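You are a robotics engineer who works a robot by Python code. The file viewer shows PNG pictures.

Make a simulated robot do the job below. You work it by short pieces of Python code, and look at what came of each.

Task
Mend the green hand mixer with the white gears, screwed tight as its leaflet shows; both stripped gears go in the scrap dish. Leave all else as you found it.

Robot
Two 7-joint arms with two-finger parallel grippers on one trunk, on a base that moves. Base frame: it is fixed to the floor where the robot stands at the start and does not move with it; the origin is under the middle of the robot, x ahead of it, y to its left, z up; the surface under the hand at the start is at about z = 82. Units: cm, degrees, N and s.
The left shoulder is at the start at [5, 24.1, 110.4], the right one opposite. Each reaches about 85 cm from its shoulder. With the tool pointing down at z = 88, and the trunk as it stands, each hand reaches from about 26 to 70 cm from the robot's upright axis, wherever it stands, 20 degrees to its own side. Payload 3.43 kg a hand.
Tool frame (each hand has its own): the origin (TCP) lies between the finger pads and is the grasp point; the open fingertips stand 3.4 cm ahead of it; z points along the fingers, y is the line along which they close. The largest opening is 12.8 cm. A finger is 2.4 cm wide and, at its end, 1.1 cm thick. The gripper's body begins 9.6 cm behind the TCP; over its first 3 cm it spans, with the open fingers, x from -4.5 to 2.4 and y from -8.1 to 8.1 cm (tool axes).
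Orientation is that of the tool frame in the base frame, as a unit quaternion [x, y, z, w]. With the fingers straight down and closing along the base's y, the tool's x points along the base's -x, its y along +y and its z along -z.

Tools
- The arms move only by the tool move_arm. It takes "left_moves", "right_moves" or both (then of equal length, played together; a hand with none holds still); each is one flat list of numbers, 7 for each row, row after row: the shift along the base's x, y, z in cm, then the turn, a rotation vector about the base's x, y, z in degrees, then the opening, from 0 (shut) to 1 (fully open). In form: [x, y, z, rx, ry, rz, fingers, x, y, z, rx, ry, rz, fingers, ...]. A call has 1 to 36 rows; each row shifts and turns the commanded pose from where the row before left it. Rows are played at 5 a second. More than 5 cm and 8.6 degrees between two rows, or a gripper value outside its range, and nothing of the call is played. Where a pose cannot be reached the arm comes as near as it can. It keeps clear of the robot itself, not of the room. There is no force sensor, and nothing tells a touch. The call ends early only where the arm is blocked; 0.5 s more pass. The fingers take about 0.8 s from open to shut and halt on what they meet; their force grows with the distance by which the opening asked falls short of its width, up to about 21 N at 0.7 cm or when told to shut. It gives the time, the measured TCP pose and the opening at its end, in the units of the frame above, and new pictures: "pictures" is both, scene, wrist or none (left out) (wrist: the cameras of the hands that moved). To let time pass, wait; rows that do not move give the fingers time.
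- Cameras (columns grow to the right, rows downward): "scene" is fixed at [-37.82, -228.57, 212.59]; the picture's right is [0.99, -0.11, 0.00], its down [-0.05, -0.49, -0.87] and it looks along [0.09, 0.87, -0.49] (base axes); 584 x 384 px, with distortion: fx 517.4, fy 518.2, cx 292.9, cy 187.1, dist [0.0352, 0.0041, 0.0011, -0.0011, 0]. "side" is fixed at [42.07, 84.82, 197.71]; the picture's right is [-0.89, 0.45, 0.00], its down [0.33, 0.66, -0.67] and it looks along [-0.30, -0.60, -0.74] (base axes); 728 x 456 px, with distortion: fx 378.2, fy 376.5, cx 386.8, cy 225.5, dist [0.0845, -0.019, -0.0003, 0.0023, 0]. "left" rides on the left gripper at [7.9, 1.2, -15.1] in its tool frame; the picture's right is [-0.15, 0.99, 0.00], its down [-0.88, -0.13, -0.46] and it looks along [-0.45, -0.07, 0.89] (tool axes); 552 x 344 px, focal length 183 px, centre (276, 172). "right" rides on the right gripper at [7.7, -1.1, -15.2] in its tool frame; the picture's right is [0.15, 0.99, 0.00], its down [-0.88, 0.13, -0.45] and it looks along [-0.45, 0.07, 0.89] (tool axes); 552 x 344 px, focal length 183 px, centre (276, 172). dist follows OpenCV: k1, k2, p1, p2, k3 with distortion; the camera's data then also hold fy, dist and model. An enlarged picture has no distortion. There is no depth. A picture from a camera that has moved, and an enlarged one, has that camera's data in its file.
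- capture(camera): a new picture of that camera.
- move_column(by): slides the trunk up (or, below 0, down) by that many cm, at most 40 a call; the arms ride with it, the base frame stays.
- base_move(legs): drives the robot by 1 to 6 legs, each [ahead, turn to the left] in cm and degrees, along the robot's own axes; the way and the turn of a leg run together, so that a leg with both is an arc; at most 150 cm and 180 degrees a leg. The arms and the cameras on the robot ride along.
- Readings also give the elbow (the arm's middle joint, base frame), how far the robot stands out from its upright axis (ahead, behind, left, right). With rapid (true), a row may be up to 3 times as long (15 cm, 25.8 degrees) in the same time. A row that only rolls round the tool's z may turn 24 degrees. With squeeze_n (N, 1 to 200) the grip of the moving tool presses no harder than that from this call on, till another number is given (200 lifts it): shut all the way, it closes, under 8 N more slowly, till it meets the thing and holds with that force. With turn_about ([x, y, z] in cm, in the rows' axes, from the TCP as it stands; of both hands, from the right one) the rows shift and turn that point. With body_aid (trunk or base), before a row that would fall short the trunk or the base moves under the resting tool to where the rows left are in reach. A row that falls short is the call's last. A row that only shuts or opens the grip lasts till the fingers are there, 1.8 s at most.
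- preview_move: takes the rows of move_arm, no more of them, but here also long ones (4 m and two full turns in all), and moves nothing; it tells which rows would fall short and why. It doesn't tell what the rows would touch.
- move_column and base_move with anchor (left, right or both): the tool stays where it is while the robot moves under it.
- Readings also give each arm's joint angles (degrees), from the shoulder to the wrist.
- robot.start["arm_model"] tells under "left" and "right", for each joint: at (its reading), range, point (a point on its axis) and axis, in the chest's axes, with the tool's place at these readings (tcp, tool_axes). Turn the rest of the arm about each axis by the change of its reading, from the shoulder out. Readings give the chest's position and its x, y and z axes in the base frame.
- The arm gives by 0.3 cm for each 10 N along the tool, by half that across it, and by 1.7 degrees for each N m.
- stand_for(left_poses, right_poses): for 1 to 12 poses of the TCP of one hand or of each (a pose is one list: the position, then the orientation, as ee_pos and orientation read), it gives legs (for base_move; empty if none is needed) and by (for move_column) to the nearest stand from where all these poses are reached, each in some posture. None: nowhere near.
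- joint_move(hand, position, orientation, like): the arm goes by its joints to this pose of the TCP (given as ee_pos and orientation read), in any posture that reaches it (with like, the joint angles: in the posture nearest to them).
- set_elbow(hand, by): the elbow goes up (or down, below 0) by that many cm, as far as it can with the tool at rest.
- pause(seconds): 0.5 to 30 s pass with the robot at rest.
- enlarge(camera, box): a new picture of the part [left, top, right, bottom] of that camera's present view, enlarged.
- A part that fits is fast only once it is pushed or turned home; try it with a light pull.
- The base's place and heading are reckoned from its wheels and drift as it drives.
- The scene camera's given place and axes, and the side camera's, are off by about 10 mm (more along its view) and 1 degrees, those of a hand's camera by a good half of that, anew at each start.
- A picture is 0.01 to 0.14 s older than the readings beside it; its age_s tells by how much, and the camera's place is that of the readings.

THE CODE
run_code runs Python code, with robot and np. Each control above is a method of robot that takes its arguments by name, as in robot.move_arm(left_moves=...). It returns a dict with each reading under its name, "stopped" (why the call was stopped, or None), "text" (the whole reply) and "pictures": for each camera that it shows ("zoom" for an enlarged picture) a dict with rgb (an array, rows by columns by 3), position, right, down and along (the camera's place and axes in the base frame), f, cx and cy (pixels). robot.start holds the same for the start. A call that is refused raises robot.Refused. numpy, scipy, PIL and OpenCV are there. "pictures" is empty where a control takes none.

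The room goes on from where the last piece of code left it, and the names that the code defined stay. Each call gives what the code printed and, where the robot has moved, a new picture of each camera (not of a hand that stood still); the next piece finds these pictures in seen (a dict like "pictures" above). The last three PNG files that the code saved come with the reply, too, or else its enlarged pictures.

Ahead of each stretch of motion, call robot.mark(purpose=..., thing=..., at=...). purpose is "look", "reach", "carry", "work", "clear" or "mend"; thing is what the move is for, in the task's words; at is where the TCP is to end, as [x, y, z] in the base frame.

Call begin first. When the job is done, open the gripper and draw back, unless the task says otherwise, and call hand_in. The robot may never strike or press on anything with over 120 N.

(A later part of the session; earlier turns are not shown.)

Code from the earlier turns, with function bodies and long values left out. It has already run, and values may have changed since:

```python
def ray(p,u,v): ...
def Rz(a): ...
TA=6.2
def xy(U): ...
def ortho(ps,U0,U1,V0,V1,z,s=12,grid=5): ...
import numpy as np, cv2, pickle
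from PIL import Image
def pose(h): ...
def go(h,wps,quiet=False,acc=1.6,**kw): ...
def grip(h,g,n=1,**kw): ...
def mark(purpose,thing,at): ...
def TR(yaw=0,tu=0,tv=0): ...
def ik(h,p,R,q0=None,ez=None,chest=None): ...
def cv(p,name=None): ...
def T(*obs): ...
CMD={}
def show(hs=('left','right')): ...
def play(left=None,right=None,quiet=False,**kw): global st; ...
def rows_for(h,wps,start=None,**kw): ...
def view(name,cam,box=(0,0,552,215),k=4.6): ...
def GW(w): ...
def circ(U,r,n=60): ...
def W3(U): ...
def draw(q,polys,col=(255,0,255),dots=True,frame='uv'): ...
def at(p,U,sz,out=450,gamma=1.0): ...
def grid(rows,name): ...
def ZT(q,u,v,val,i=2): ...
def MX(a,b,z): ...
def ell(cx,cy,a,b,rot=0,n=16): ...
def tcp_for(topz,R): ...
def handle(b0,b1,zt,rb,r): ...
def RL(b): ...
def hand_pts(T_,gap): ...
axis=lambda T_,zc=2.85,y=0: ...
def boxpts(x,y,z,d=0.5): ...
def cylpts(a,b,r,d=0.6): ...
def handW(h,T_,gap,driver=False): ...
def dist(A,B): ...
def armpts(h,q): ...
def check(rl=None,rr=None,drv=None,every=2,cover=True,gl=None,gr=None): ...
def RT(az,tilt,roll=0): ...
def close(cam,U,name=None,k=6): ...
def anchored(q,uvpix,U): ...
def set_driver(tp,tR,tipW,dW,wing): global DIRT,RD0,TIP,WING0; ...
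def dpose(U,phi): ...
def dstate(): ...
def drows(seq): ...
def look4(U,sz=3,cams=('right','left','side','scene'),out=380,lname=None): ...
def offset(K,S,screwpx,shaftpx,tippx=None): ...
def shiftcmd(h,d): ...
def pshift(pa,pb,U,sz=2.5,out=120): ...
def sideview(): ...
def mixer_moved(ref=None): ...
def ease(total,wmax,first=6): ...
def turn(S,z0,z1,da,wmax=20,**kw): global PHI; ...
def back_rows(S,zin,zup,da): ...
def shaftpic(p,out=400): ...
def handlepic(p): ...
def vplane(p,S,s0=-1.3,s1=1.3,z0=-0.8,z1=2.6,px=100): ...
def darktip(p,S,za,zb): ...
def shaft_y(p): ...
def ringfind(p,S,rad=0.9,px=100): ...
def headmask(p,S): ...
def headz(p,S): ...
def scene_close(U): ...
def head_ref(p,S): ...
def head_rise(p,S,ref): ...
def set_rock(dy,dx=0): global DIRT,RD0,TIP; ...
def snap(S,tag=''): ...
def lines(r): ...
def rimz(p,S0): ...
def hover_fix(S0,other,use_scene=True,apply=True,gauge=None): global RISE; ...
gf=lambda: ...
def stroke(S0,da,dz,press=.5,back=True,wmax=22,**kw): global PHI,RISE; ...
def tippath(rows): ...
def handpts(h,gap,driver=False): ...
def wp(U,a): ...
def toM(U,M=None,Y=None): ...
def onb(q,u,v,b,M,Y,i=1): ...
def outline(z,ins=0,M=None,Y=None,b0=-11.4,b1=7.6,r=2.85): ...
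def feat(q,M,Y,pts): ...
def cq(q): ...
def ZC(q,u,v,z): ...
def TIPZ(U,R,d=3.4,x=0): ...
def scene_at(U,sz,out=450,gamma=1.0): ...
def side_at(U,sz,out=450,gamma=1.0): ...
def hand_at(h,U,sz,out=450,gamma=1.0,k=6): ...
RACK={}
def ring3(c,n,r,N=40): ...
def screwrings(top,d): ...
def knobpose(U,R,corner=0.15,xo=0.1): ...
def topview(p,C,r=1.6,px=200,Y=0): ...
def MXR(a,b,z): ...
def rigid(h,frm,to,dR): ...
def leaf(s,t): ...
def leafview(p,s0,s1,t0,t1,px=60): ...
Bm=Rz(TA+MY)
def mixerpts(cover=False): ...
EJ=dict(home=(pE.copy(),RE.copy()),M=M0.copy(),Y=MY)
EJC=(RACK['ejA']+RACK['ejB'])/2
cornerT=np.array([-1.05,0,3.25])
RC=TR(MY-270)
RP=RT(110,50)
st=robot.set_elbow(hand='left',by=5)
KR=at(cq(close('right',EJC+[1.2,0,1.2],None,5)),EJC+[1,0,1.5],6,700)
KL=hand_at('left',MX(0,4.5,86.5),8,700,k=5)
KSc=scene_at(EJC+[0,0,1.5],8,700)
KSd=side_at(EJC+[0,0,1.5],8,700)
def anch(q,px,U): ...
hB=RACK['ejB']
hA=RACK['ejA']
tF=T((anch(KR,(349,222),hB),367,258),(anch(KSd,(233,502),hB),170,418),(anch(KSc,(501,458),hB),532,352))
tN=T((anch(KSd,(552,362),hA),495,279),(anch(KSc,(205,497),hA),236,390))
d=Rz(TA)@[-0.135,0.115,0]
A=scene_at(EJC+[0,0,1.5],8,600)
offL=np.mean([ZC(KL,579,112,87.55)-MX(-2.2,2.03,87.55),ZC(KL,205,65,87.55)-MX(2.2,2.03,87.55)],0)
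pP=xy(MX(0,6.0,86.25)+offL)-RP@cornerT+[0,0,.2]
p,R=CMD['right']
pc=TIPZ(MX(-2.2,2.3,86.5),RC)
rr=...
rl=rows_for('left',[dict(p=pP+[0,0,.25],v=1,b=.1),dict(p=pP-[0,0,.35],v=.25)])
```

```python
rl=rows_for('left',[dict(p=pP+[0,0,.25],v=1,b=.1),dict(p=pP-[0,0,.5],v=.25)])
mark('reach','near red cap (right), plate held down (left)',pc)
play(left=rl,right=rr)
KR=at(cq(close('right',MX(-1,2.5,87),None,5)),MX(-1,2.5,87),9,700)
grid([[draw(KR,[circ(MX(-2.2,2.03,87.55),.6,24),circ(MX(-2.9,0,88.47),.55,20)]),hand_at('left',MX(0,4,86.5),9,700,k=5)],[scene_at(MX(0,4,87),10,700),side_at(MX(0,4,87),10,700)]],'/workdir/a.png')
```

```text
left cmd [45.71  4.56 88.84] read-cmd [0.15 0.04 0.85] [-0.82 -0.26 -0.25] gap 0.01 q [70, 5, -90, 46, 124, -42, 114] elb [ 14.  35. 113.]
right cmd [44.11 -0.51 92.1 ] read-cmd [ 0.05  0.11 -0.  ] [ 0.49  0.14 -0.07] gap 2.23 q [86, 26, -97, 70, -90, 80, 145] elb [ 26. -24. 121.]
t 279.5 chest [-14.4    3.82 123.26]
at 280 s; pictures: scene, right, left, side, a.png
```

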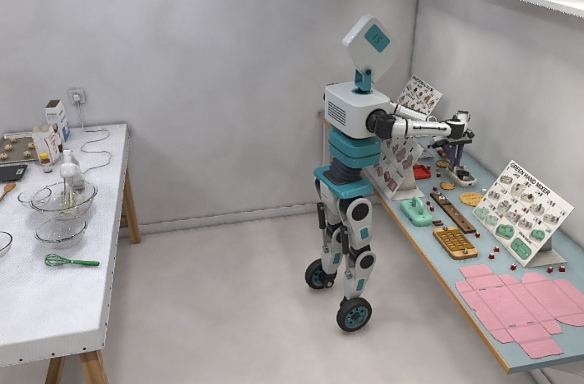

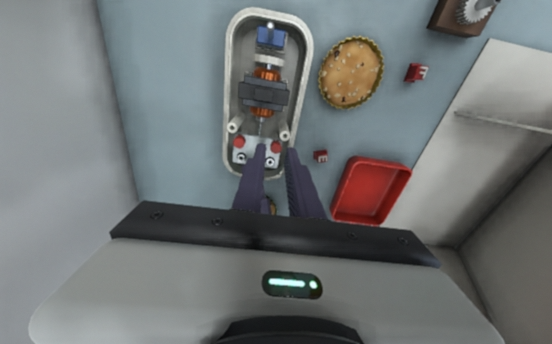

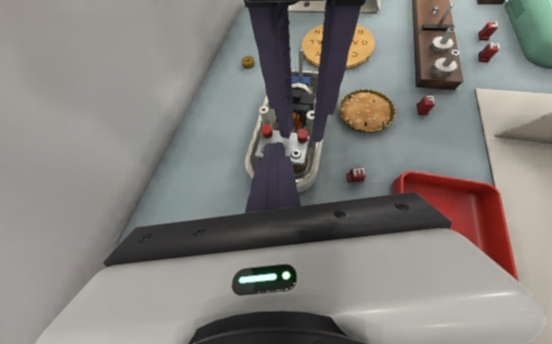

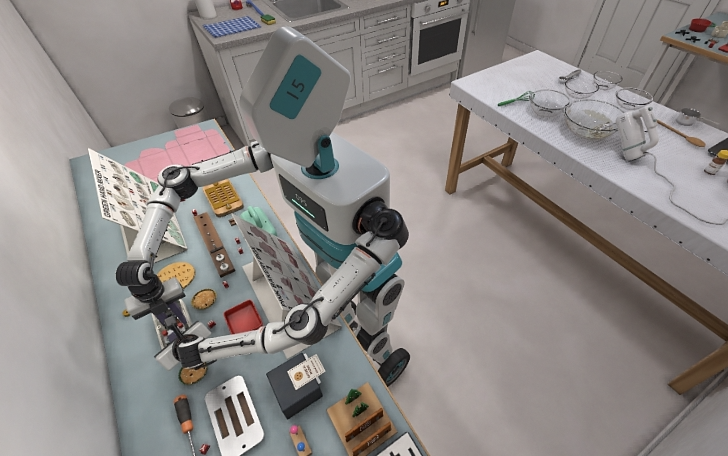

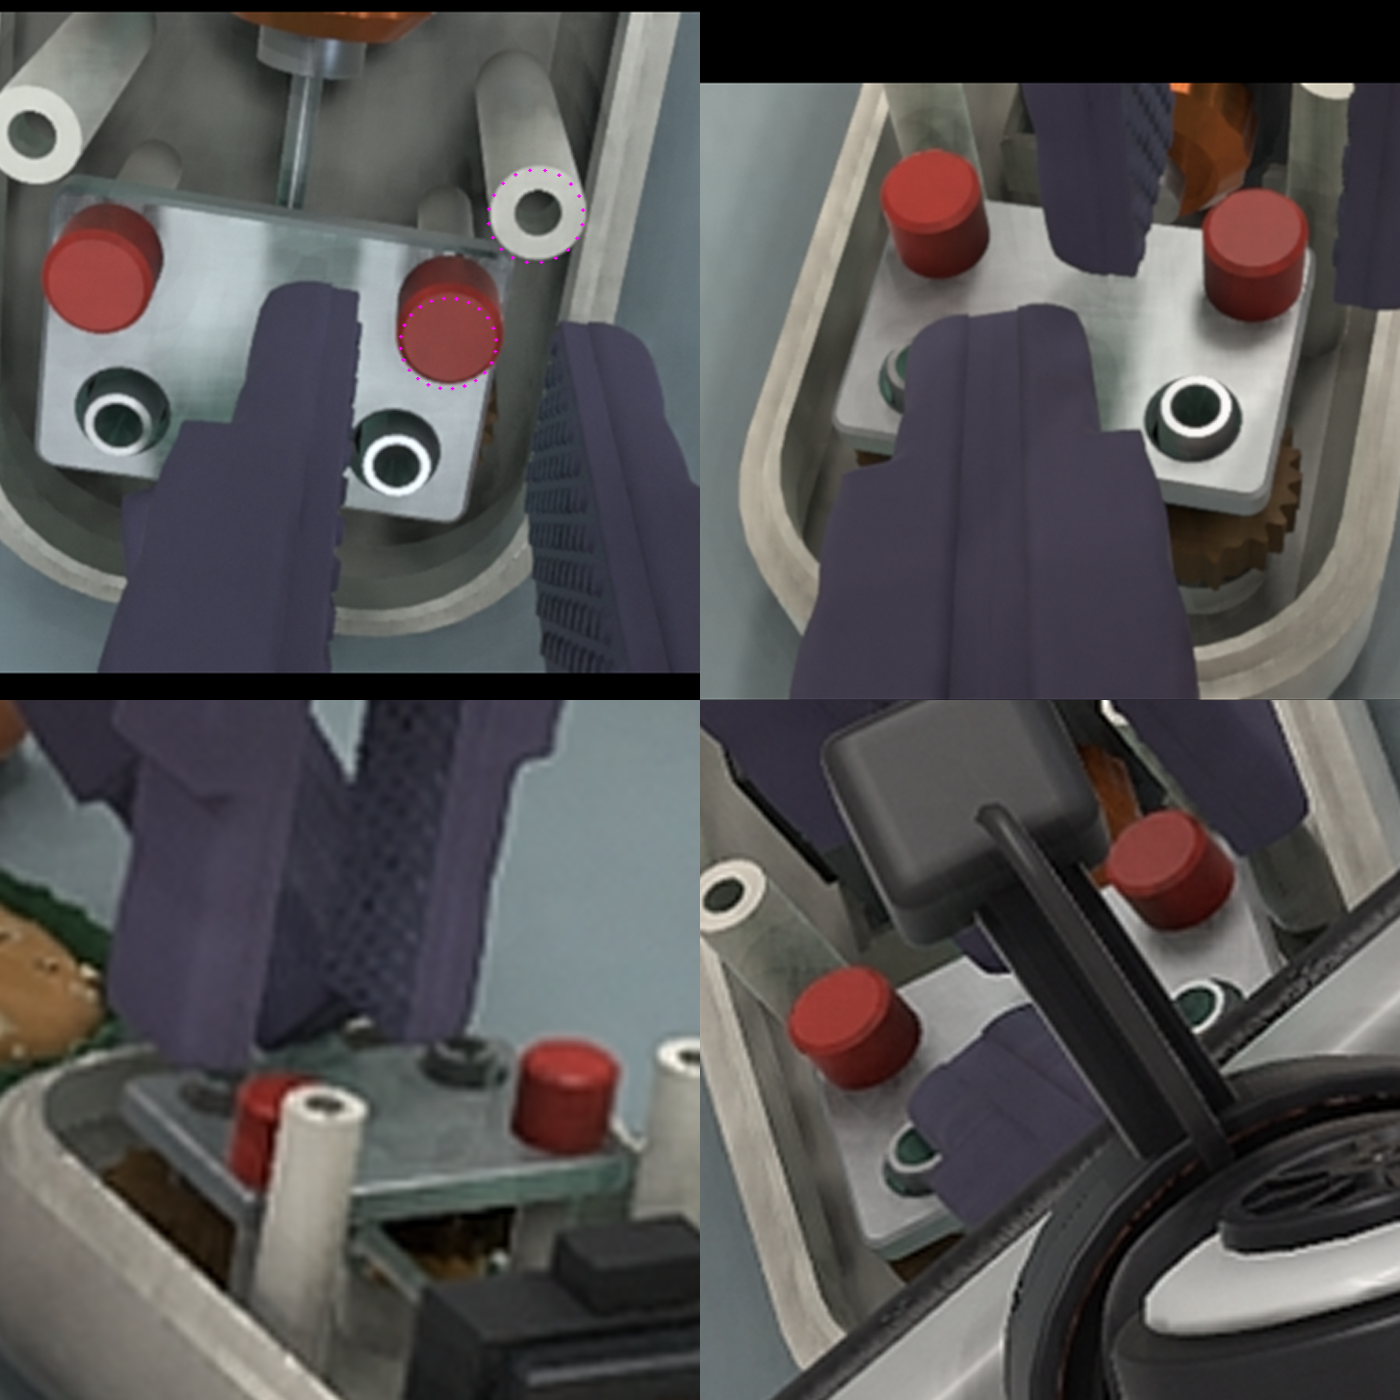

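```python
SW=hand_at('right',MX(0,-9,84),8,700,k=5)
cN=ZC(KR,449,338,87.55); print(toM(cN))
pc=TIPZ(np.r_[cN[:2]+[0,.25],86.5],RC)
play(left=[[0,0,.18,0,0,0,0],[0,0,.17,0,0,0,0]],right=rows_for('right',[dict(p=pc,v=1.2)]),quiet=True)
grip('right',0,squeeze_n=200)
CAP={'N':dict(home=(pc.copy(),RC.copy()),topT=RC.T@(xy(cN)-pc))}; print(CAP['N']['topT'])
A0=hand_at('left',MX(-2.2,2.03,87),6,600); R0=hand_at('right',MX(-2.2,2.03,87.3),5,600)
mark('work','near red cap, pulled off its pin',pc+[0,0,2])
go('right',[dict(p=pc+[0,0,2.0],v=.35)],quiet=True); show()
A1=hand_at('left',MX(-2.2,2.03,87),6,600); R1=hand_at('right',MX(-2.2,2.03,89.3),5,600)
grid([[A0,R0],[A1,R1]],'/workdir/a.png'); grid([[SW,scene_at(MX(0,0,87),16,700)]],'/workdir/b.png')
```

```text
[-2.2   1.95 87.55]
right cmd [44.12 -0.61 89.9 ] read-cmd [0.01 0.07 0.01] [0.17 0.15 0.02] gap 1.28 q [84, 25, -99, 69, -91, 78, 145] elb [ 26. -24. 120.]
t 281.2 chest [-14.23   3.67 123.26] 
[0.25 0.   2.35]
left cmd [45.71  4.56 89.19] read-cmd [0.08 0.03 0.52] [-0.42 -0.18  0.02] gap 0.01 q [71, 5, -93, 47, 126, -41, 114] elb [ 14.  35. 114.]
right cmd [44.12 -0.61 91.9 ] read-cmd [ 0.04  0.11 -0.04] [0.33 0.15 0.02] gap 1.28 q [86, 26, -98, 70, -90, 79, 146] elb [ 26. -24. 121.]
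t 282.8 chest [-14.21   3.68 123.26]
at 283 s; pictures: scene, right, side, a.png, b.png
```

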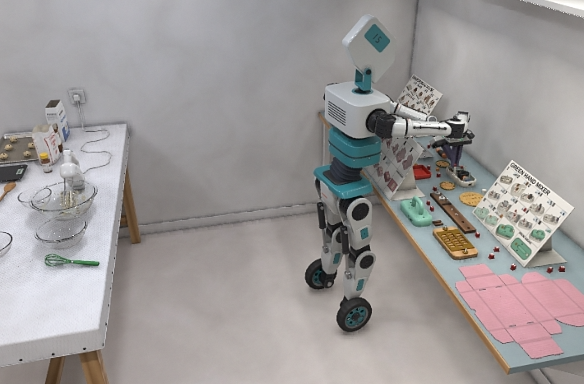

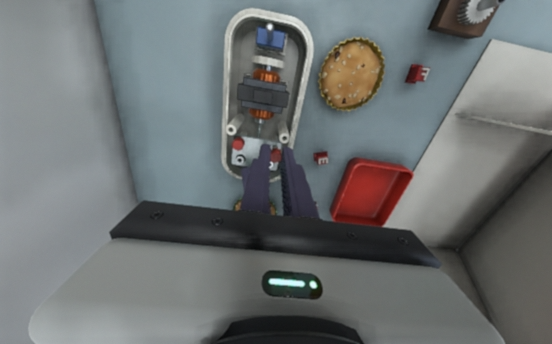

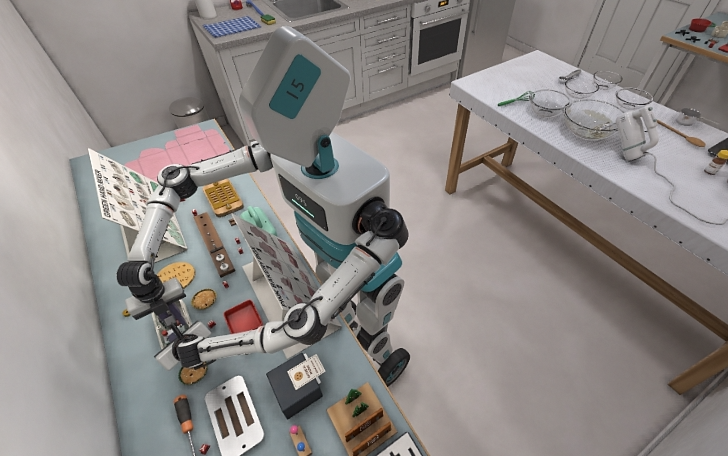

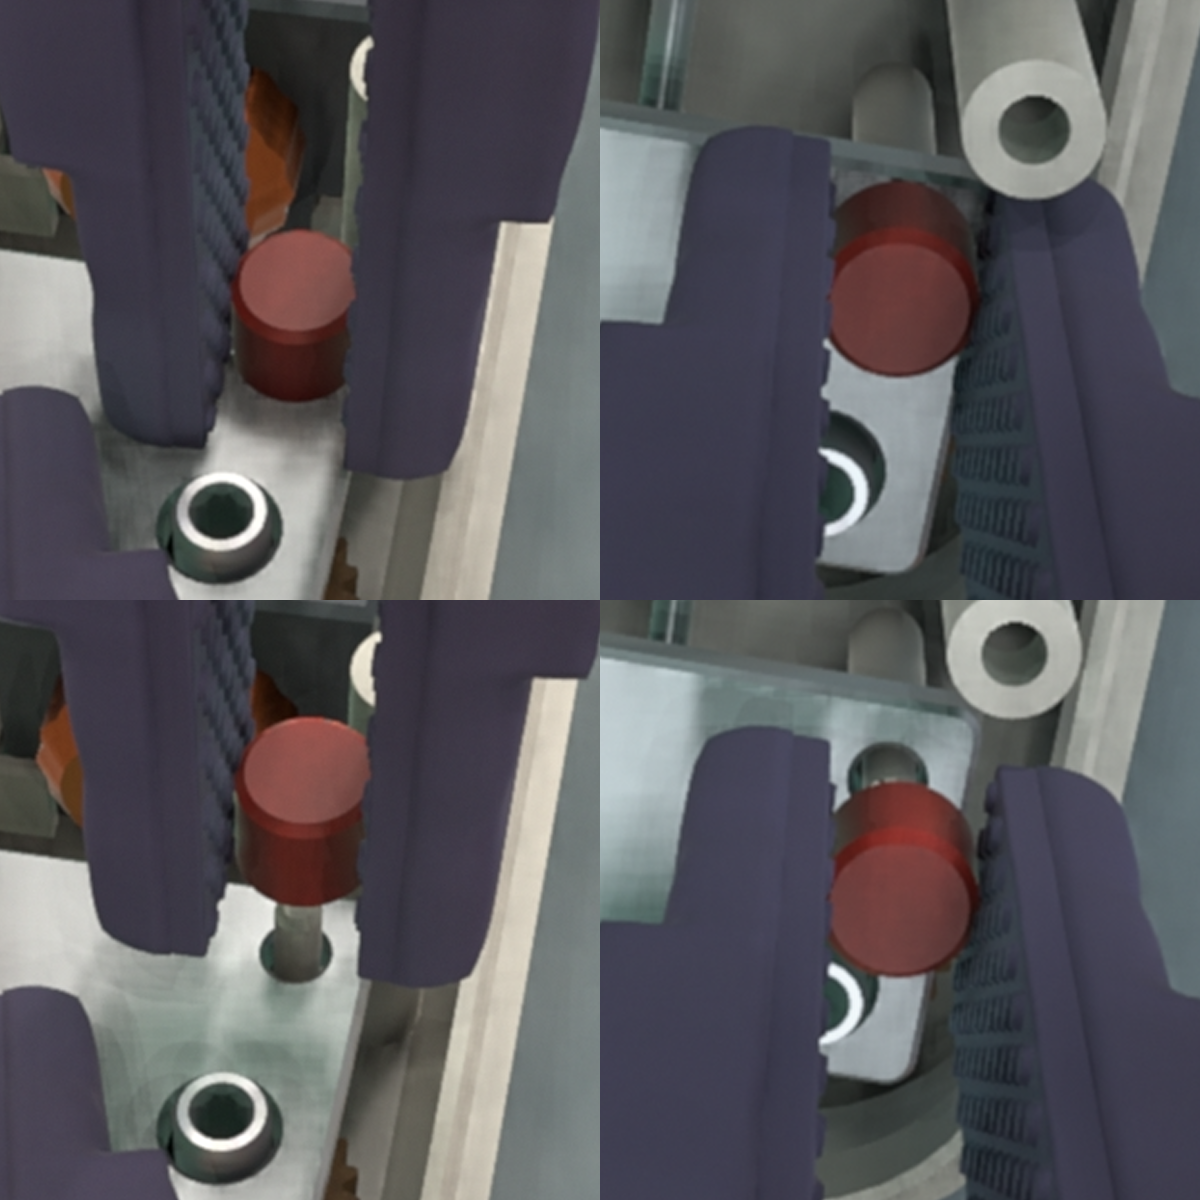

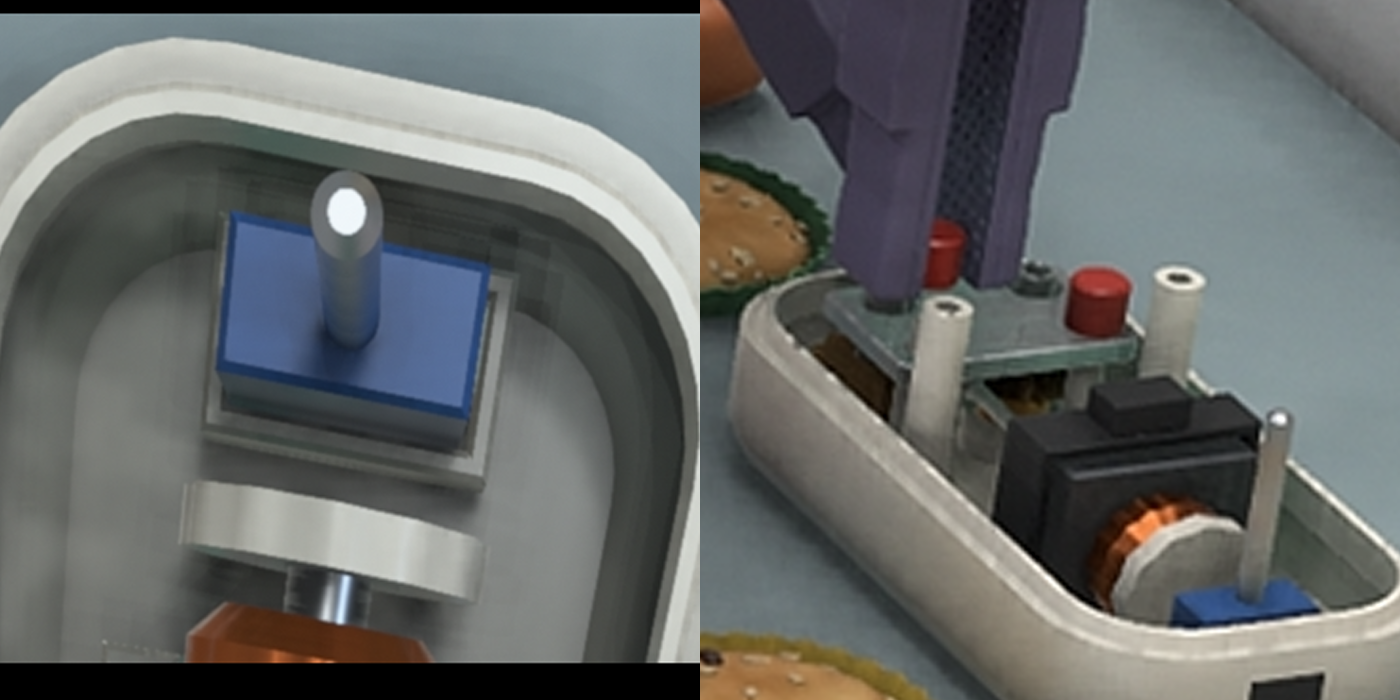

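```python
CLUT=np.vstack([cylpts((36.2,-9.8,81.7),(36.2,-9.8,83.6),4.1,.4),cylpts((45.3,13.4,81.7),(45.3,13.4,83.6),4.15,.4),cylpts((42.2,-24.4,81.7),(42.2,-24.4,82.5),6.6,.5),boxpts((23.5,32.7),(-0.7,10.7),(81.7,85),.4),boxpts((23.7,29),(-51,-16),(81.7,83.3),.5)]+[cylpts((u,v,81.7),(u,v,84),1.0,.3) for u,v in ((36.9,1.6),(35.8,11.4),(28.4,-11.3),(18.8,-23),(18.2,-28.3))])
vr=view('i3r','right',box=(270,0,500,235),k=4)
o=ortho([cv(vr)],18,46,-20,14,81.7,s=26,grid=5); Image.fromarray(o).save('/workdir/a.png')
p,R=CMD['right']; footC=CAP['N']['topT']+[0,0,1.3]
for U in ([38.3,-2.8,81.7],[33.2,-3.6,81.7]):
    pk=xy(U)-RC@footC; H_=handW('right',(pk,RC),2.2); print(U,dist(CLUT,H_),dist(mixerpts(),H_),dist(handW('left',CMD['left'],0),H_),ik('right',pk,RC))
```

```text
[38.3, -2.8, 81.7] 1.9 0.8 5.3 (array([  80.14,   32.74, -101.71,   85.  ,  -97.07,   72.42,  155.5 ]), 0.0, array([ 25.09, -27.91, 118.24]), 47.7)
[33.2, -3.6, 81.7] 1.2 5.9 6.8 (array([  79.74,   37.72, -102.69,   98.36, -101.21,   72.63,  164.56]), 0.0, array([ 24.18, -30.47, 118.28]), 42.9)
at 283 s; pictures: a.png
```

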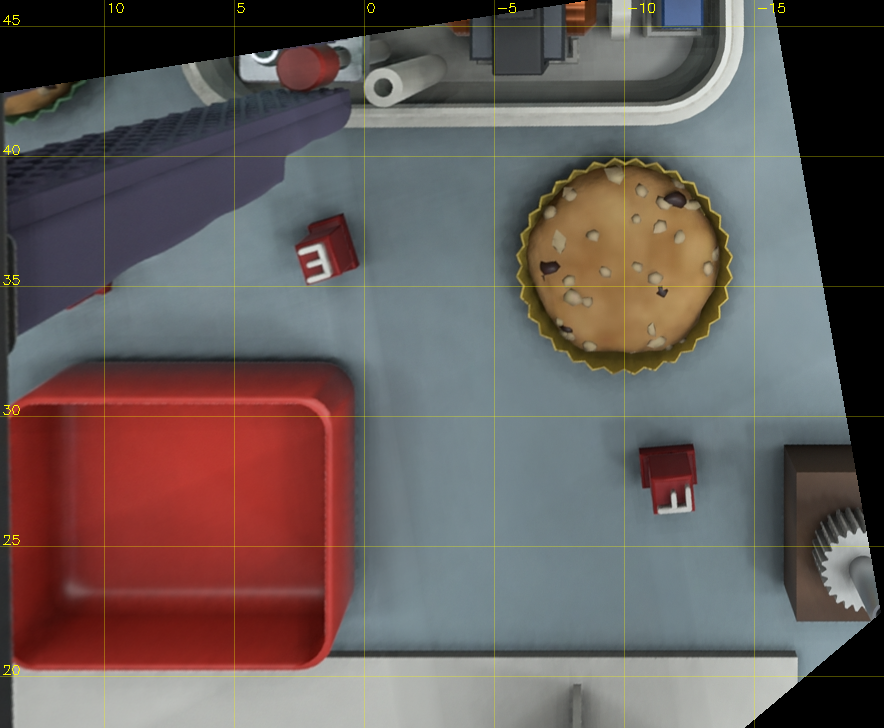

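```python
RC2=TR(-256); U=np.array([38.0,-2.8,81.7]); pk=xy(U)-RC2@footC
mark('carry','near red cap to a free spot',pk)
rr=rows_for('right',[dict(p=p+[0,0,1.7],b=.8,v=2),dict(p=np.r_[pk[:2],92.5],R=RC2,b=2),dict(p=pk+[0,0,.7],v=3,b=.2),dict(p=pk-[0,0,.08],v=.4)])
q=check(rr=rr,every=2,cover=False,gr=1.3,gl=0)
play(right=rr)
A=hand_at('right',U+[0,0,1],6,600); B=scene_at(U+[0,0,1],7,600); C=hand_at('left',U+[0,0,1],6,600)
grid([[A,B,C]],'/workdir/a.png')
```

```text
0 L [46.  5. 89.] R [44. -1. 93.] L-R 1.4 leaflets 3.5 9.9 mixer 0.7 1.1 q7 115 146
2 L [46.  5. 89.] R [39. -2. 93.] L-R 4.8 leaflets 3.5 11.4 mixer 0.7 2.1 q7 115 145
4 L [46.  5. 89.] R [38. -3. 88.] L-R 5.1 leaflets 3.5 10.2 mixer 0.7 1.9 q7 115 144
6 L [46.  5. 89.] R [38. -3. 86.] L-R 4.7 leaflets 3.5 9.5 mixer 0.7 1.4 q7 115 143
7 L [46.  5. 89.] R [38. -3. 85.] L-R 4.4 leaflets 3.5 9.4 mixer 0.7 1.3 q7 115 143
right cmd [37.94 -2.56 85.27] read-cmd [-0.02  0.11  0.17] [ 0.24  0.1  -0.25] gap 1.28 q [80, 33, -101, 86, -97, 73, 143] elb [ 25. -28. 118.]
t 284.6 chest [-14.23   3.68 123.26]
at 285 s; pictures: scene, right, side, a.png
```

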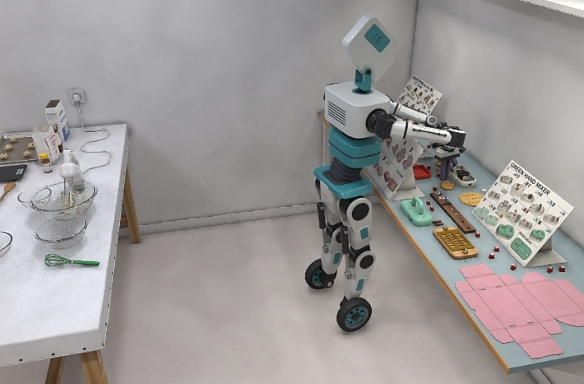

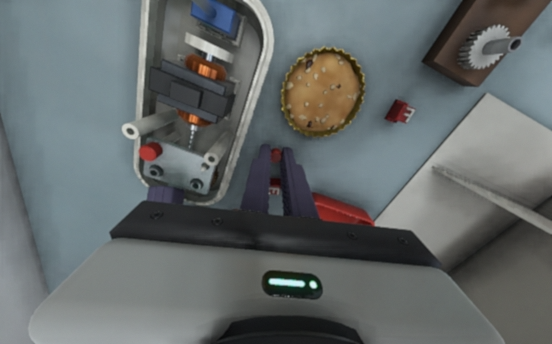

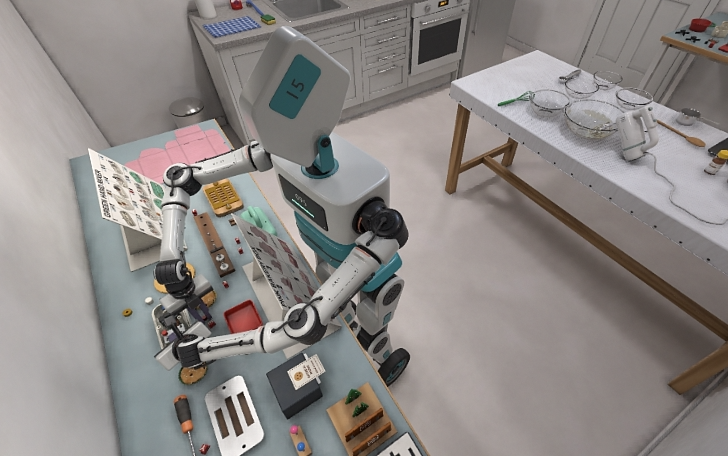

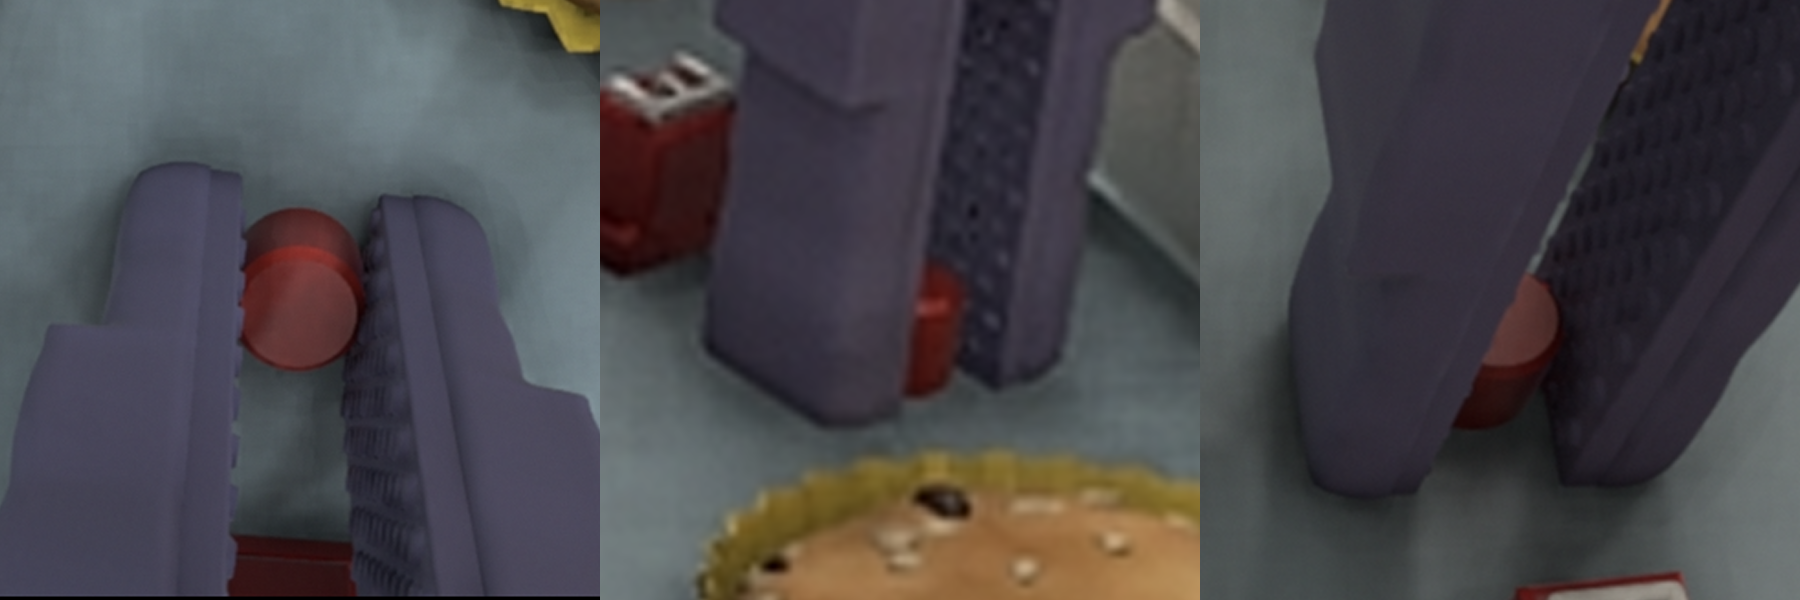

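```python
CAP['N']['park']=(CMD['right'][0].copy(),CMD['right'][1].copy()); CAP['N']['U']=U.copy()
mark('clear','near red cap on the table',CMD['right'][0]+[0,0,5])
grip('right',GW(2.2),quiet=True)
A=hand_at('right',U+[0,0,1],6,500)
p,R=CMD['right']; pc=TIPZ(MX(2.2,2.22,86.5),RC)
rr=rows_for('right',[dict(p=p+[0,0,8.2],b=2,v=3.5),dict(p=pc+[0,0,4.2]+Bm@[0,-.3,0],R=RC,b=1.2),dict(p=pc+[0,0,2.2],v=2)])
q=check(rr=rr,every=1,cover=False,gl=0)
mark('reach','far red cap',pc)
play(right=rr)
KR=at(cq(close('right',MX(1,2.5,87),None,5)),MX(1,2.5,87),9,700)
grid([[draw(KR,[circ(MX(2.2,1.97,87.55),.6,24),circ(MX(2.9,0,88.47),.55,20)]),hand_at('left',MX(0,3,86.5),9,700,k=5)],[A,scene_at(U+[0,0,1],7,500)]],'/workdir/a.png')
```

```text
0 L [46.  5. 89.] R [38. -3. 86.] L-R 5.1 leaflets 3.5 9.7 mixer 0.7 1.0 q7 115 143
1 L [46.  5. 89.] R [38. -3. 89.] L-R 5.3 leaflets 3.5 10.5 mixer 0.7 1.5 q7 115 144
2 L [46.  5. 89.] R [38. -3. 92.] L-R 5.6 leaflets 3.5 11.4 mixer 0.7 2.5 q7 115 144
3 L [46.  5. 89.] R [40. -2. 94.] L-R 4.5 leaflets 3.5 11.4 mixer 0.7 1.8 q7 115 143
4 L [46.  5. 89.] R [44. -2. 94.] L-R 2.6 leaflets 3.5 10.5 mixer 0.7 1.9 q7 115 141
5 L [46.  5. 89.] R [47. -1. 94.] L-R 2.5 leaflets 3.5 9.5 mixer 0.7 2.0 q7 115 138
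6 L [46.  5. 89.] R [49. -1. 93.] L-R 1.7 leaflets 3.5 8.8 mixer 0.7 1.2 q7 115 136
7 L [46.  5. 89.] R [49. -1. 92.] L-R 0.8 leaflets 3.5 8.4 mixer 0.7 0.6 q7 115 136
right cmd [48.51 -0.51 92.1 ] read-cmd [-0.1   0.23  0.07] [0.01 0.16 0.18] gap 2.18 q [86, 19, -97, 53, -88, 81, 135] elb [ 27. -20. 120.]
t 287.6 chest [-14.32   3.68 122.97]
at 288 s; pictures: scene, right, side, a.png
```

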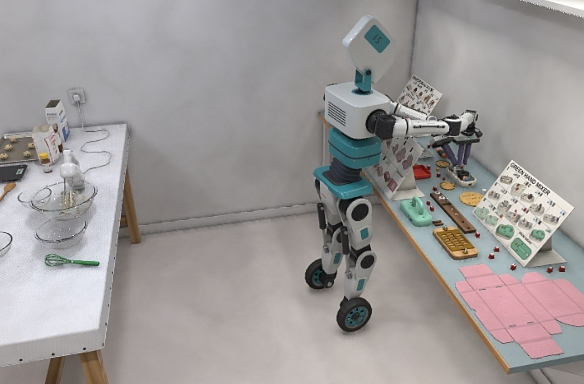

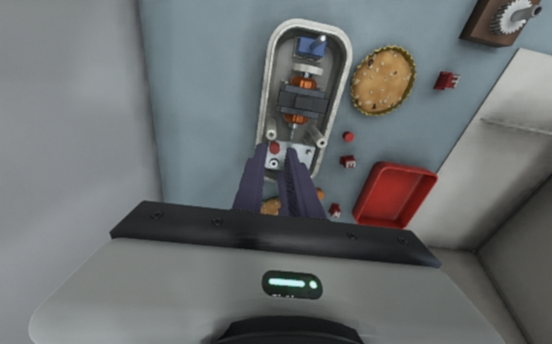

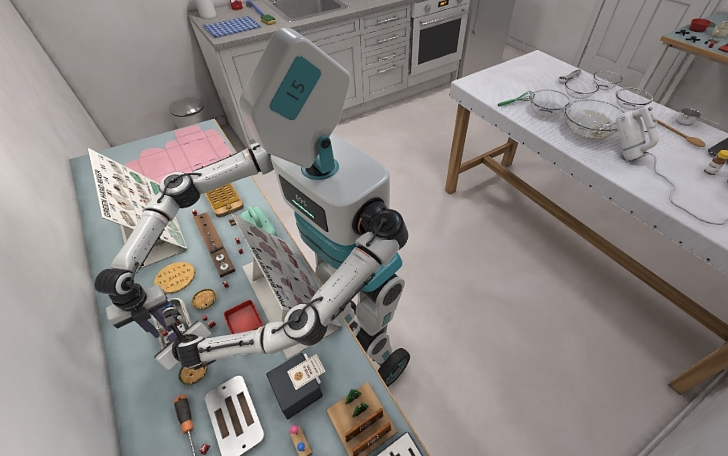

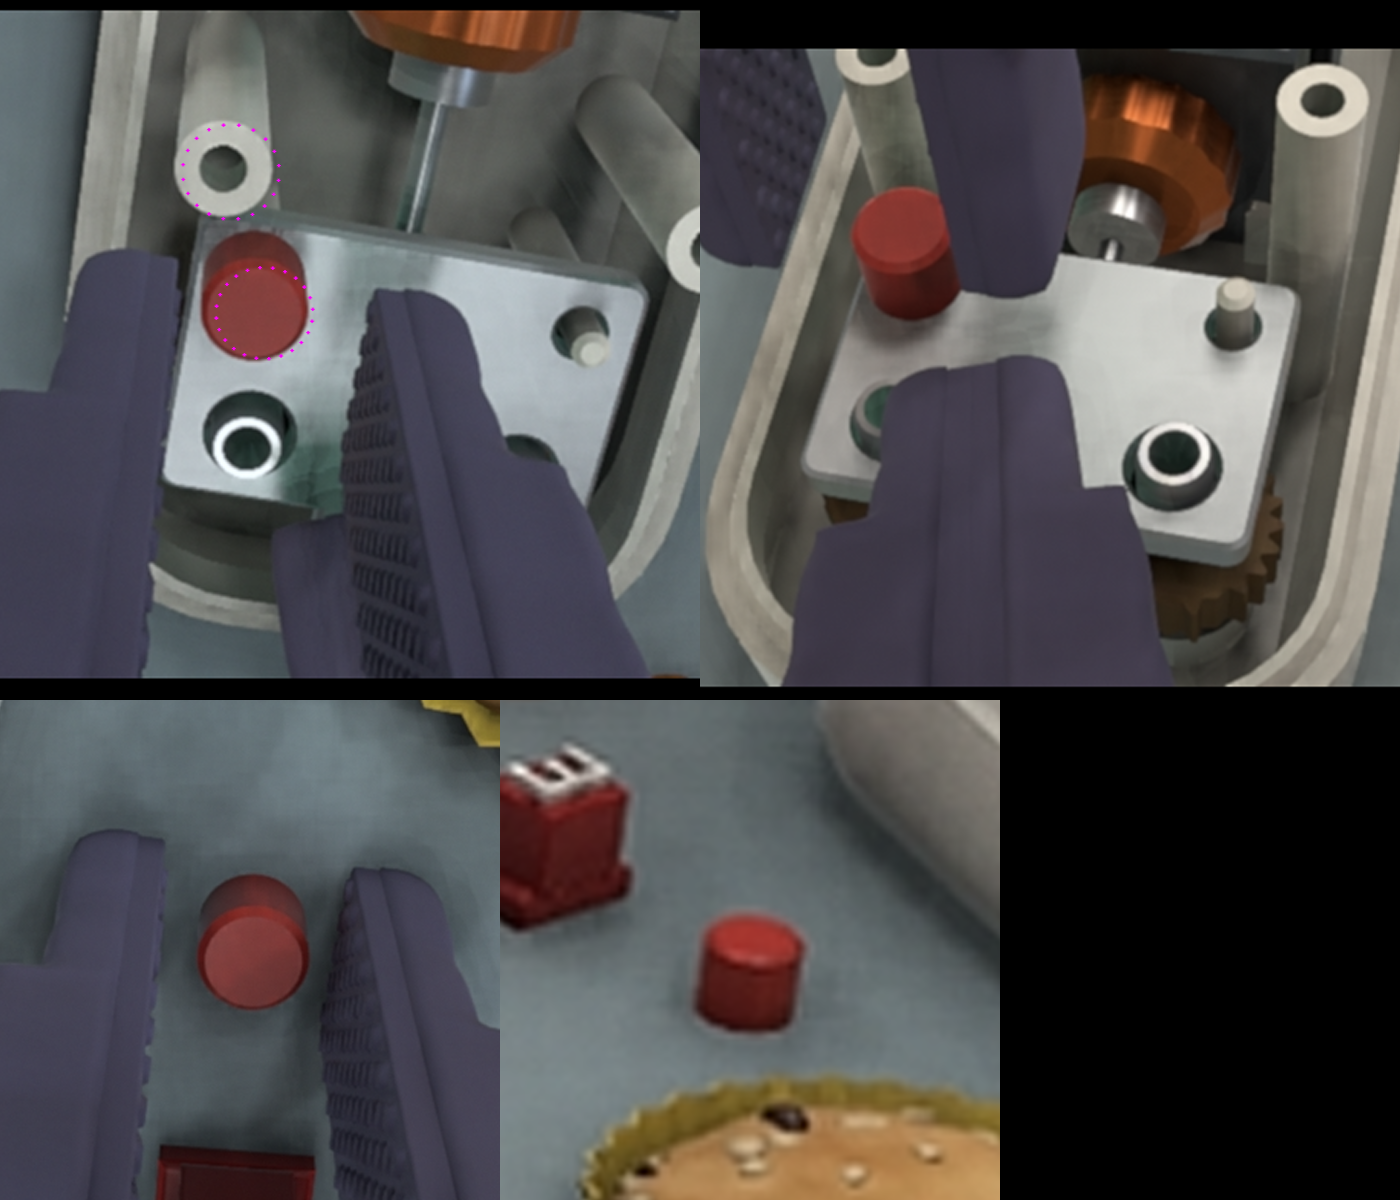

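```python
cF=ZC(KR,255,312,87.55); print(toM(cF))
pc=TIPZ(np.r_[cF[:2]+[0,.25],86.5],RC)
go('right',[dict(p=pc,v=1.2)],quiet=True)
grip('right',0,squeeze_n=200)
CAP['F']=dict(home=(pc.copy(),RC.copy()),topT=RC.T@(xy(cF)-pc))
mark('work','far red cap, pulled off its pin',pc+[0,0,2])
go('right',[dict(p=pc+[0,0,2.0],v=.4)],quiet=True); show()
A1=hand_at('left',MX(1,2.03,87.3),8,600); R1=hand_at('right',MX(2.2,2.03,89.3),5,600)
ok=abs(pose('right')[0][2]-CMD['right'][0][2])<.25 and abs(st['right_finger_gap']-1.28)<.08
if ok:
    p,R=CMD['right']; U=np.array([33.9,-2.9,81.7]); RC3=TR(-252); pk=xy(U)-RC3@footC
    mark('carry','far red cap to a free spot',pk)
    rr=rows_for('right',[dict(p=p+[0,0,1.9],b=.8,v=2),dict(p=xy([40,-2,93.5]),b=2),dict(p=np.r_[pk[:2],91.5],R=RC3,b=2),dict(p=pk+[0,0,.7],v=3,b=.2),dict(p=pk-[0,0,.05],v=.4)])
    pl0,Rl0=CMD['left']; OBS=(pl0-Rl0@[0,0,4.0]+[0,0,2.0],Rl0)
    rl=rows_for('left',[dict(p=pl0+[0,0,1.2],v=.6,b=.4),dict(p=OBS[0],v=2)])
    q=check(rl=rl,rr=rr,every=2,cover=False,gr=1.3,gl=0)
    play(left=rl,right=rr)
    grid([[A1,R1],[hand_at('right',U+[0,0,1],6,600),hand_at('left',MX(0,3,86.5),9,600,k=5)]],'/workdir/a.png')
else: grid([[A1,R1]],'/workdir/a.png')
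```

```text
[ 2.32  1.97 87.55]
right cmd [48.64 -0.51 89.9 ] read-cmd [-0.08  0.1   0.1 ] [ 0.   -0.    0.18] gap 1.29 q [84, 18, -98, 51, -89, 79, 134] elb [ 27. -20. 120.]
t 289.1 chest [-14.36   3.68 122.97] 
left cmd [45.71  4.56 89.19] read-cmd [0.11 0.06 0.52] [-0.38 -0.21 -0.07] gap 0.01 q [72, 5, -93, 47, 126, -41, 115] elb [ 14.  35. 113.]
right cmd [48.64 -0.51 91.9 ] read-cmd [-0.01 -0.04 -0.04] [ 0.   -0.    0.18] gap 1.29 q [85, 19, -97, 52, -88, 81, 135] elb [ 27. -20. 120.]
t 290.6 chest [-14.33   3.68 122.97] 
0 L [46.  5. 90.] R [49. -1. 93.] L-R 1.3 leaflets 3.7 8.6 mixer 1.3 1.2 q7 116 135
2 L [45.  6. 92.] R [43. -2. 94.] L-R 2.5 leaflets 5.2 10.6 mixer 3.1 1.6 q7 119 149
4 L [45.  7. 94.] R [36. -2. 92.] L-R 7.8 leaflets 7.3 11.7 mixer 5.3 4.8 q7 122 150
6 L [45.  7. 94.] R [34. -3. 88.] L-R 6.5 leaflets 7.3 9.9 mixer 5.3 5.9 q7 122 147
8 L [45.  7. 94.] R [34. -3. 86.] L-R 6.0 leaflets 7.3 9.1 mixer 5.3 5.4 q7 122 147
9 L [45.  7. 94.] R [34. -3. 85.] L-R 6.0 leaflets 7.3 8.9 mixer 5.3 5.4 q7 122 147
left cmd [44.66  7.44 93.76] read-cmd [0.12 0.16 0.1 ] [ 0.12  0.18 -0.14] gap 0.01 q [76, 13, -94, 59, 124, -42, 121] elb [ 14.  40. 116.]
right cmd [33.83 -2.66 85.3 ] read-cmd [ 0.12 -0.02  0.21] [-0.    0.   -0.28] gap 1.29 q [80, 36, -103, 96, -100, 72, 147] elb [ 25. -29. 118.]
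t 293.1 chest [-14.26   3.63 123.26]
at 293 s; pictures: scene, right, left, side, a.png
```

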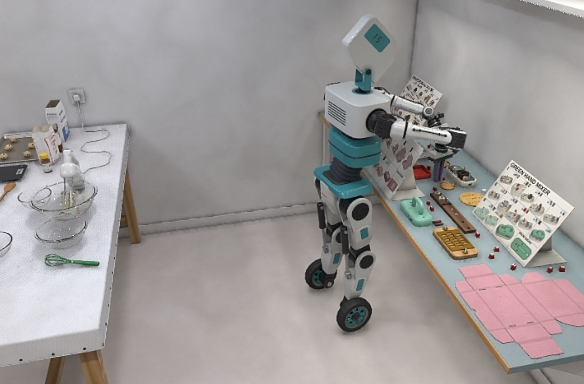

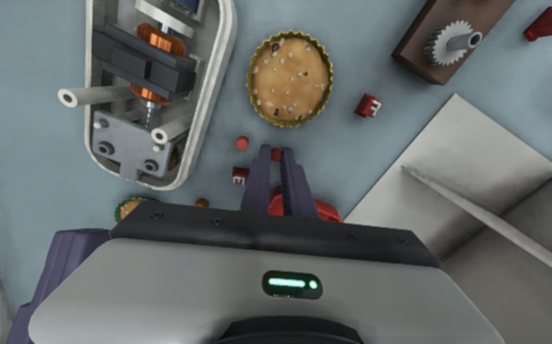

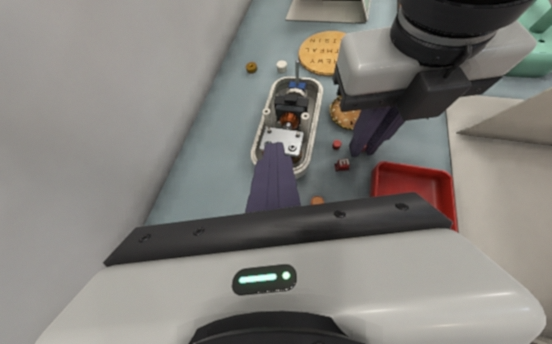

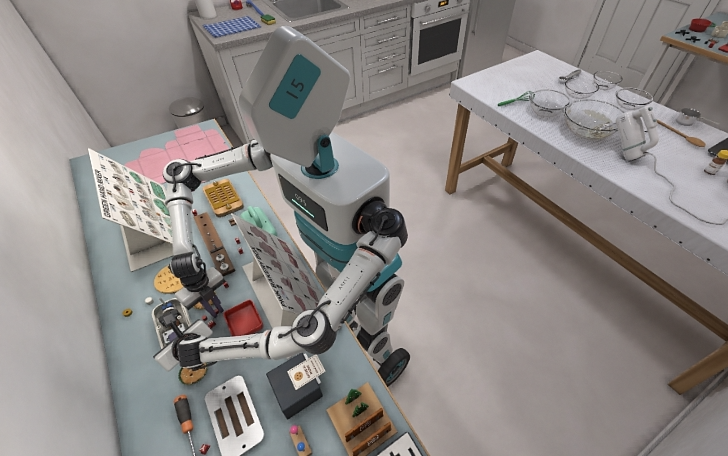

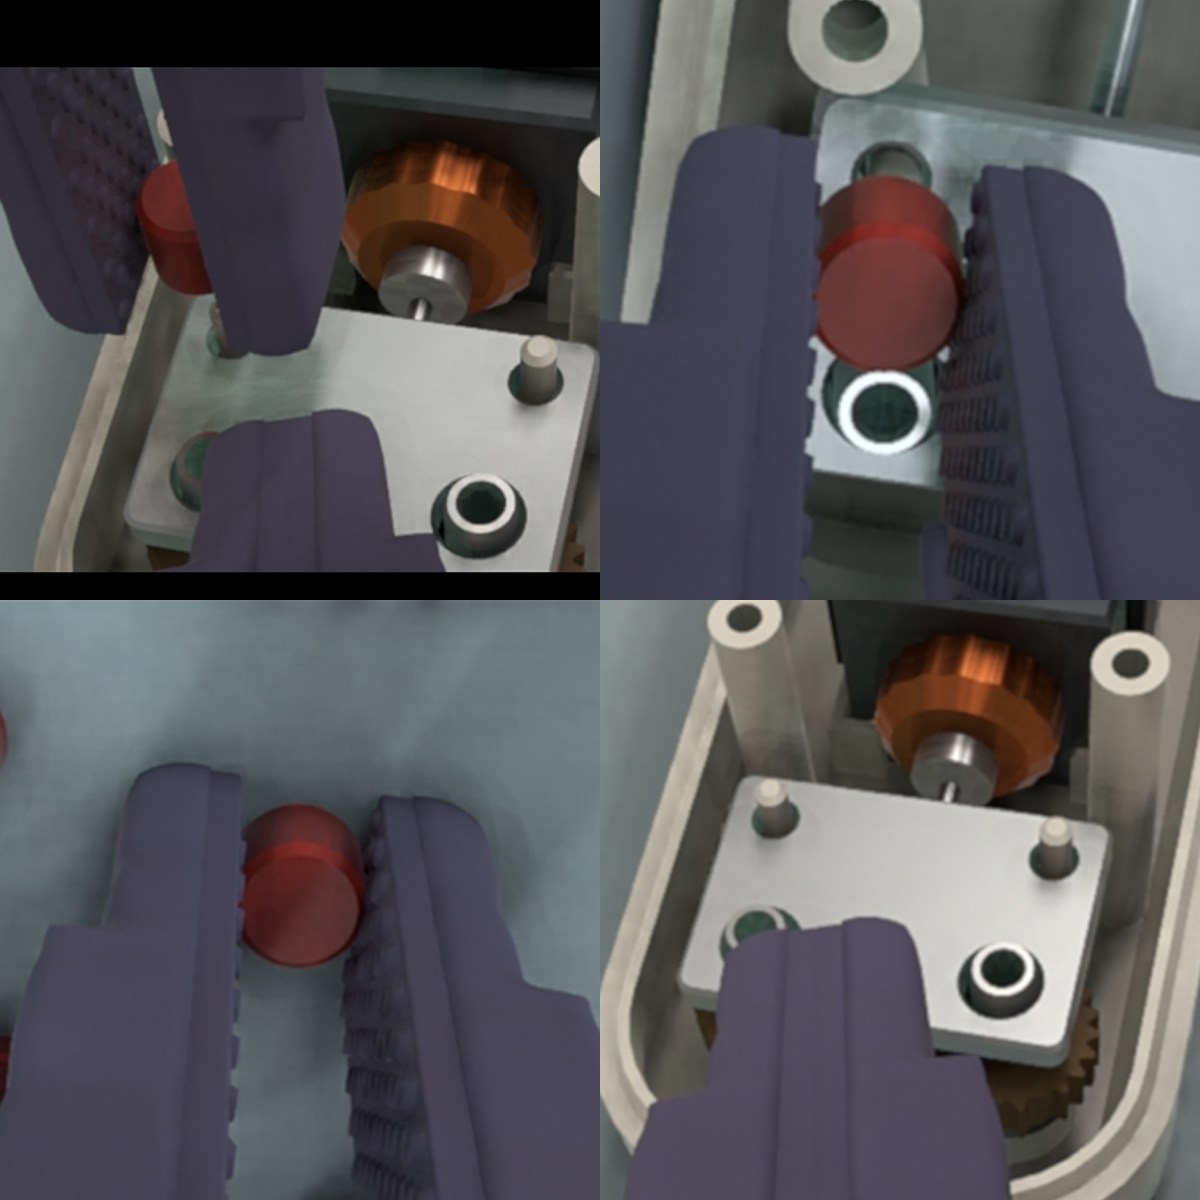

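```python
CAP['F']['park']=(CMD['right'][0].copy(),CMD['right'][1].copy()); CAP['F']['U']=U.copy()
mark('clear','far red cap on the table',CMD['right'][0]+[0,0,5])
grip('right',GW(2.2),quiet=True)
A=hand_at('right',U+[0,0,1],6,500)
p,R=CMD['right']; pp_=TIPZ(MX(0,3.1,85.82),RC)
rr=rows_for('right',[dict(p=p+[0,0,5],b=2,v=3.5),dict(p=xy([39,-1.5,93.7]),b=2,g=GW(6.8)),dict(p=pp_+[0,0,4.6],R=RC,b=1.5),dict(p=pp_+[0,0,2.2],v=2)])
pl0,Rl0=CMD['left']; OBS=(pl0-Rl0@[0,0,2.8],Rl0)
rl=rows_for('left',[dict(p=OBS[0],g=GW(6),v=2)])
print(rr[:,6]*12.8); q=check(rl=rl,rr=rr,every=1,cover=False)
for a_ in (-1.85,1.85): print(dist(handW('left',OBS,6),handW('right',(TIPZ(MX(a_,4.18,85.4),RC),RC),2)),dist(handW('left',OBS,6),handW('right',(TIPZ(MX(a_,4.18,91),RC),RC),2)))
grid([[A]],'/workdir/a.png')
```

```text
[2.2 6.8 6.8 6.8 6.8 6.8 6.8 6.8]
0 L [44.  8. 94.] R [34. -3. 86.] L-R 3.9 leaflets 7.7 9.3 mixer 5.8 5.0 q7 122 147
1 L [44.  9. 95.] R [34. -3. 89.] L-R 5.2 leaflets 8.6 10.3 mixer 6.7 3.3 q7 123 147
2 L [44.  9. 96.] R [36. -2. 92.] L-R 4.4 leaflets 9.0 11.6 mixer 7.3 2.6 q7 123 144
3 L [44.  9. 96.] R [39. -1. 93.] L-R 4.2 leaflets 9.0 11.3 mixer 7.3 1.7 q7 123 140
4 L [44.  9. 96.] R [42. -1. 94.] L-R 5.1 leaflets 9.0 10.6 mixer 7.3 2.9 q7 123 140
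5 L [44.  9. 96.] R [45.  0. 94.] L-R 3.7 leaflets 9.0 9.6 mixer 7.3 2.2 q7 123 141
6 L [44.  9. 96.] R [46.  0. 93.] L-R 3.4 leaflets 9.0 8.9 mixer 7.3 1.5 q7 123 141
7 L [44.  9. 96.] R [46.  0. 91.] L-R 3.4 leaflets 9.0 8.5 mixer 7.3 1.4 q7 123 141
2.3 2.3
3.5 4.1
at 294 s; pictures: scene, right, side, a.png
```

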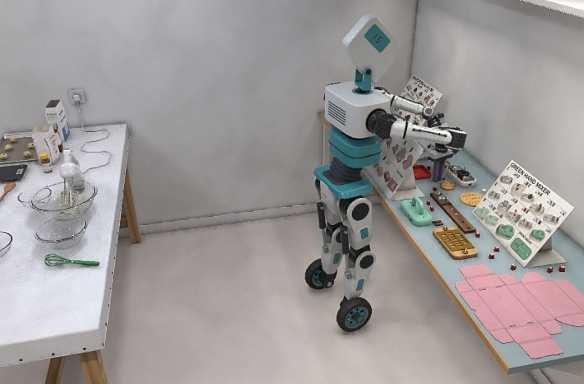

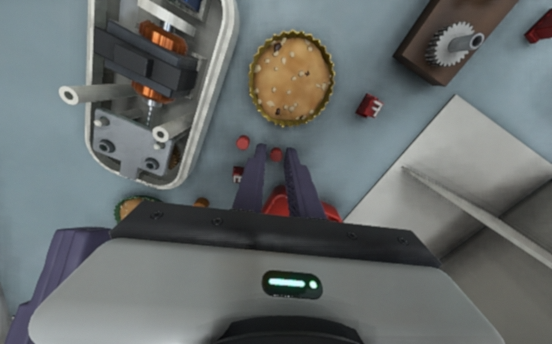

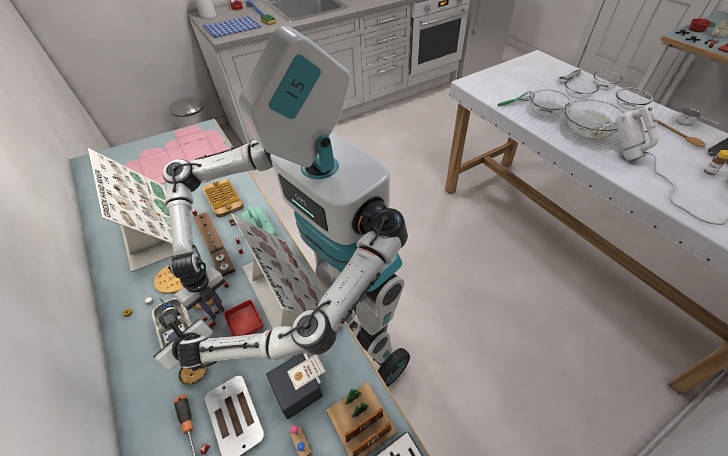

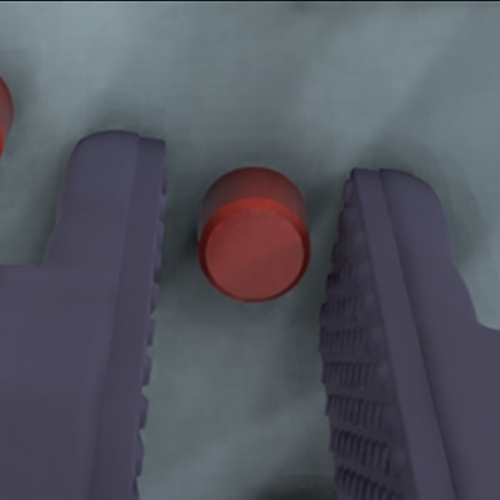

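```python
rr[:2,6]=GW(2.2)
mark('reach','grey plate of the green mixer',pp_)
play(left=rl,right=rr)
vr=view('i4r','right',box=(200,100,350,200),k=6)
KR=at(cq(vr),MX(0,3.3,86.25),10,900)
KL=hand_at('left',MX(0,3,86.5),10,900,k=6)
pl_o=[np.linspace(MX(s*2.85,1.2,86.25),MX(s*2.85,4.95,86.25),12) for s in (-1,1)]
grid([[draw(KR,pl_o+[circ(MX(s*2.9,0,88.47),.55,20) for s in (-1,1)]),KL]],'/workdir/a.png')
```

```text
left cmd [43.93  9.45 95.56] read-cmd [ 0.07  0.19 -0.07] [ 0.16  0.14 -0.01] gap 6.03 q [78, 18, -94, 64, 123, -42, 124] elb [ 12.  42. 117.]
right cmd [46.3   0.33 91.42] read-cmd [-0.04  0.04 -0.03] [-0.07  0.25  0.02] gap 6.77 q [85, 21, -98, 60, -89, 80, 141] elb [ 27. -22. 120.]
t 296.4 chest [-14.21   3.66 123.25]
at 296 s; pictures: scene, right, left, side, a.png
```

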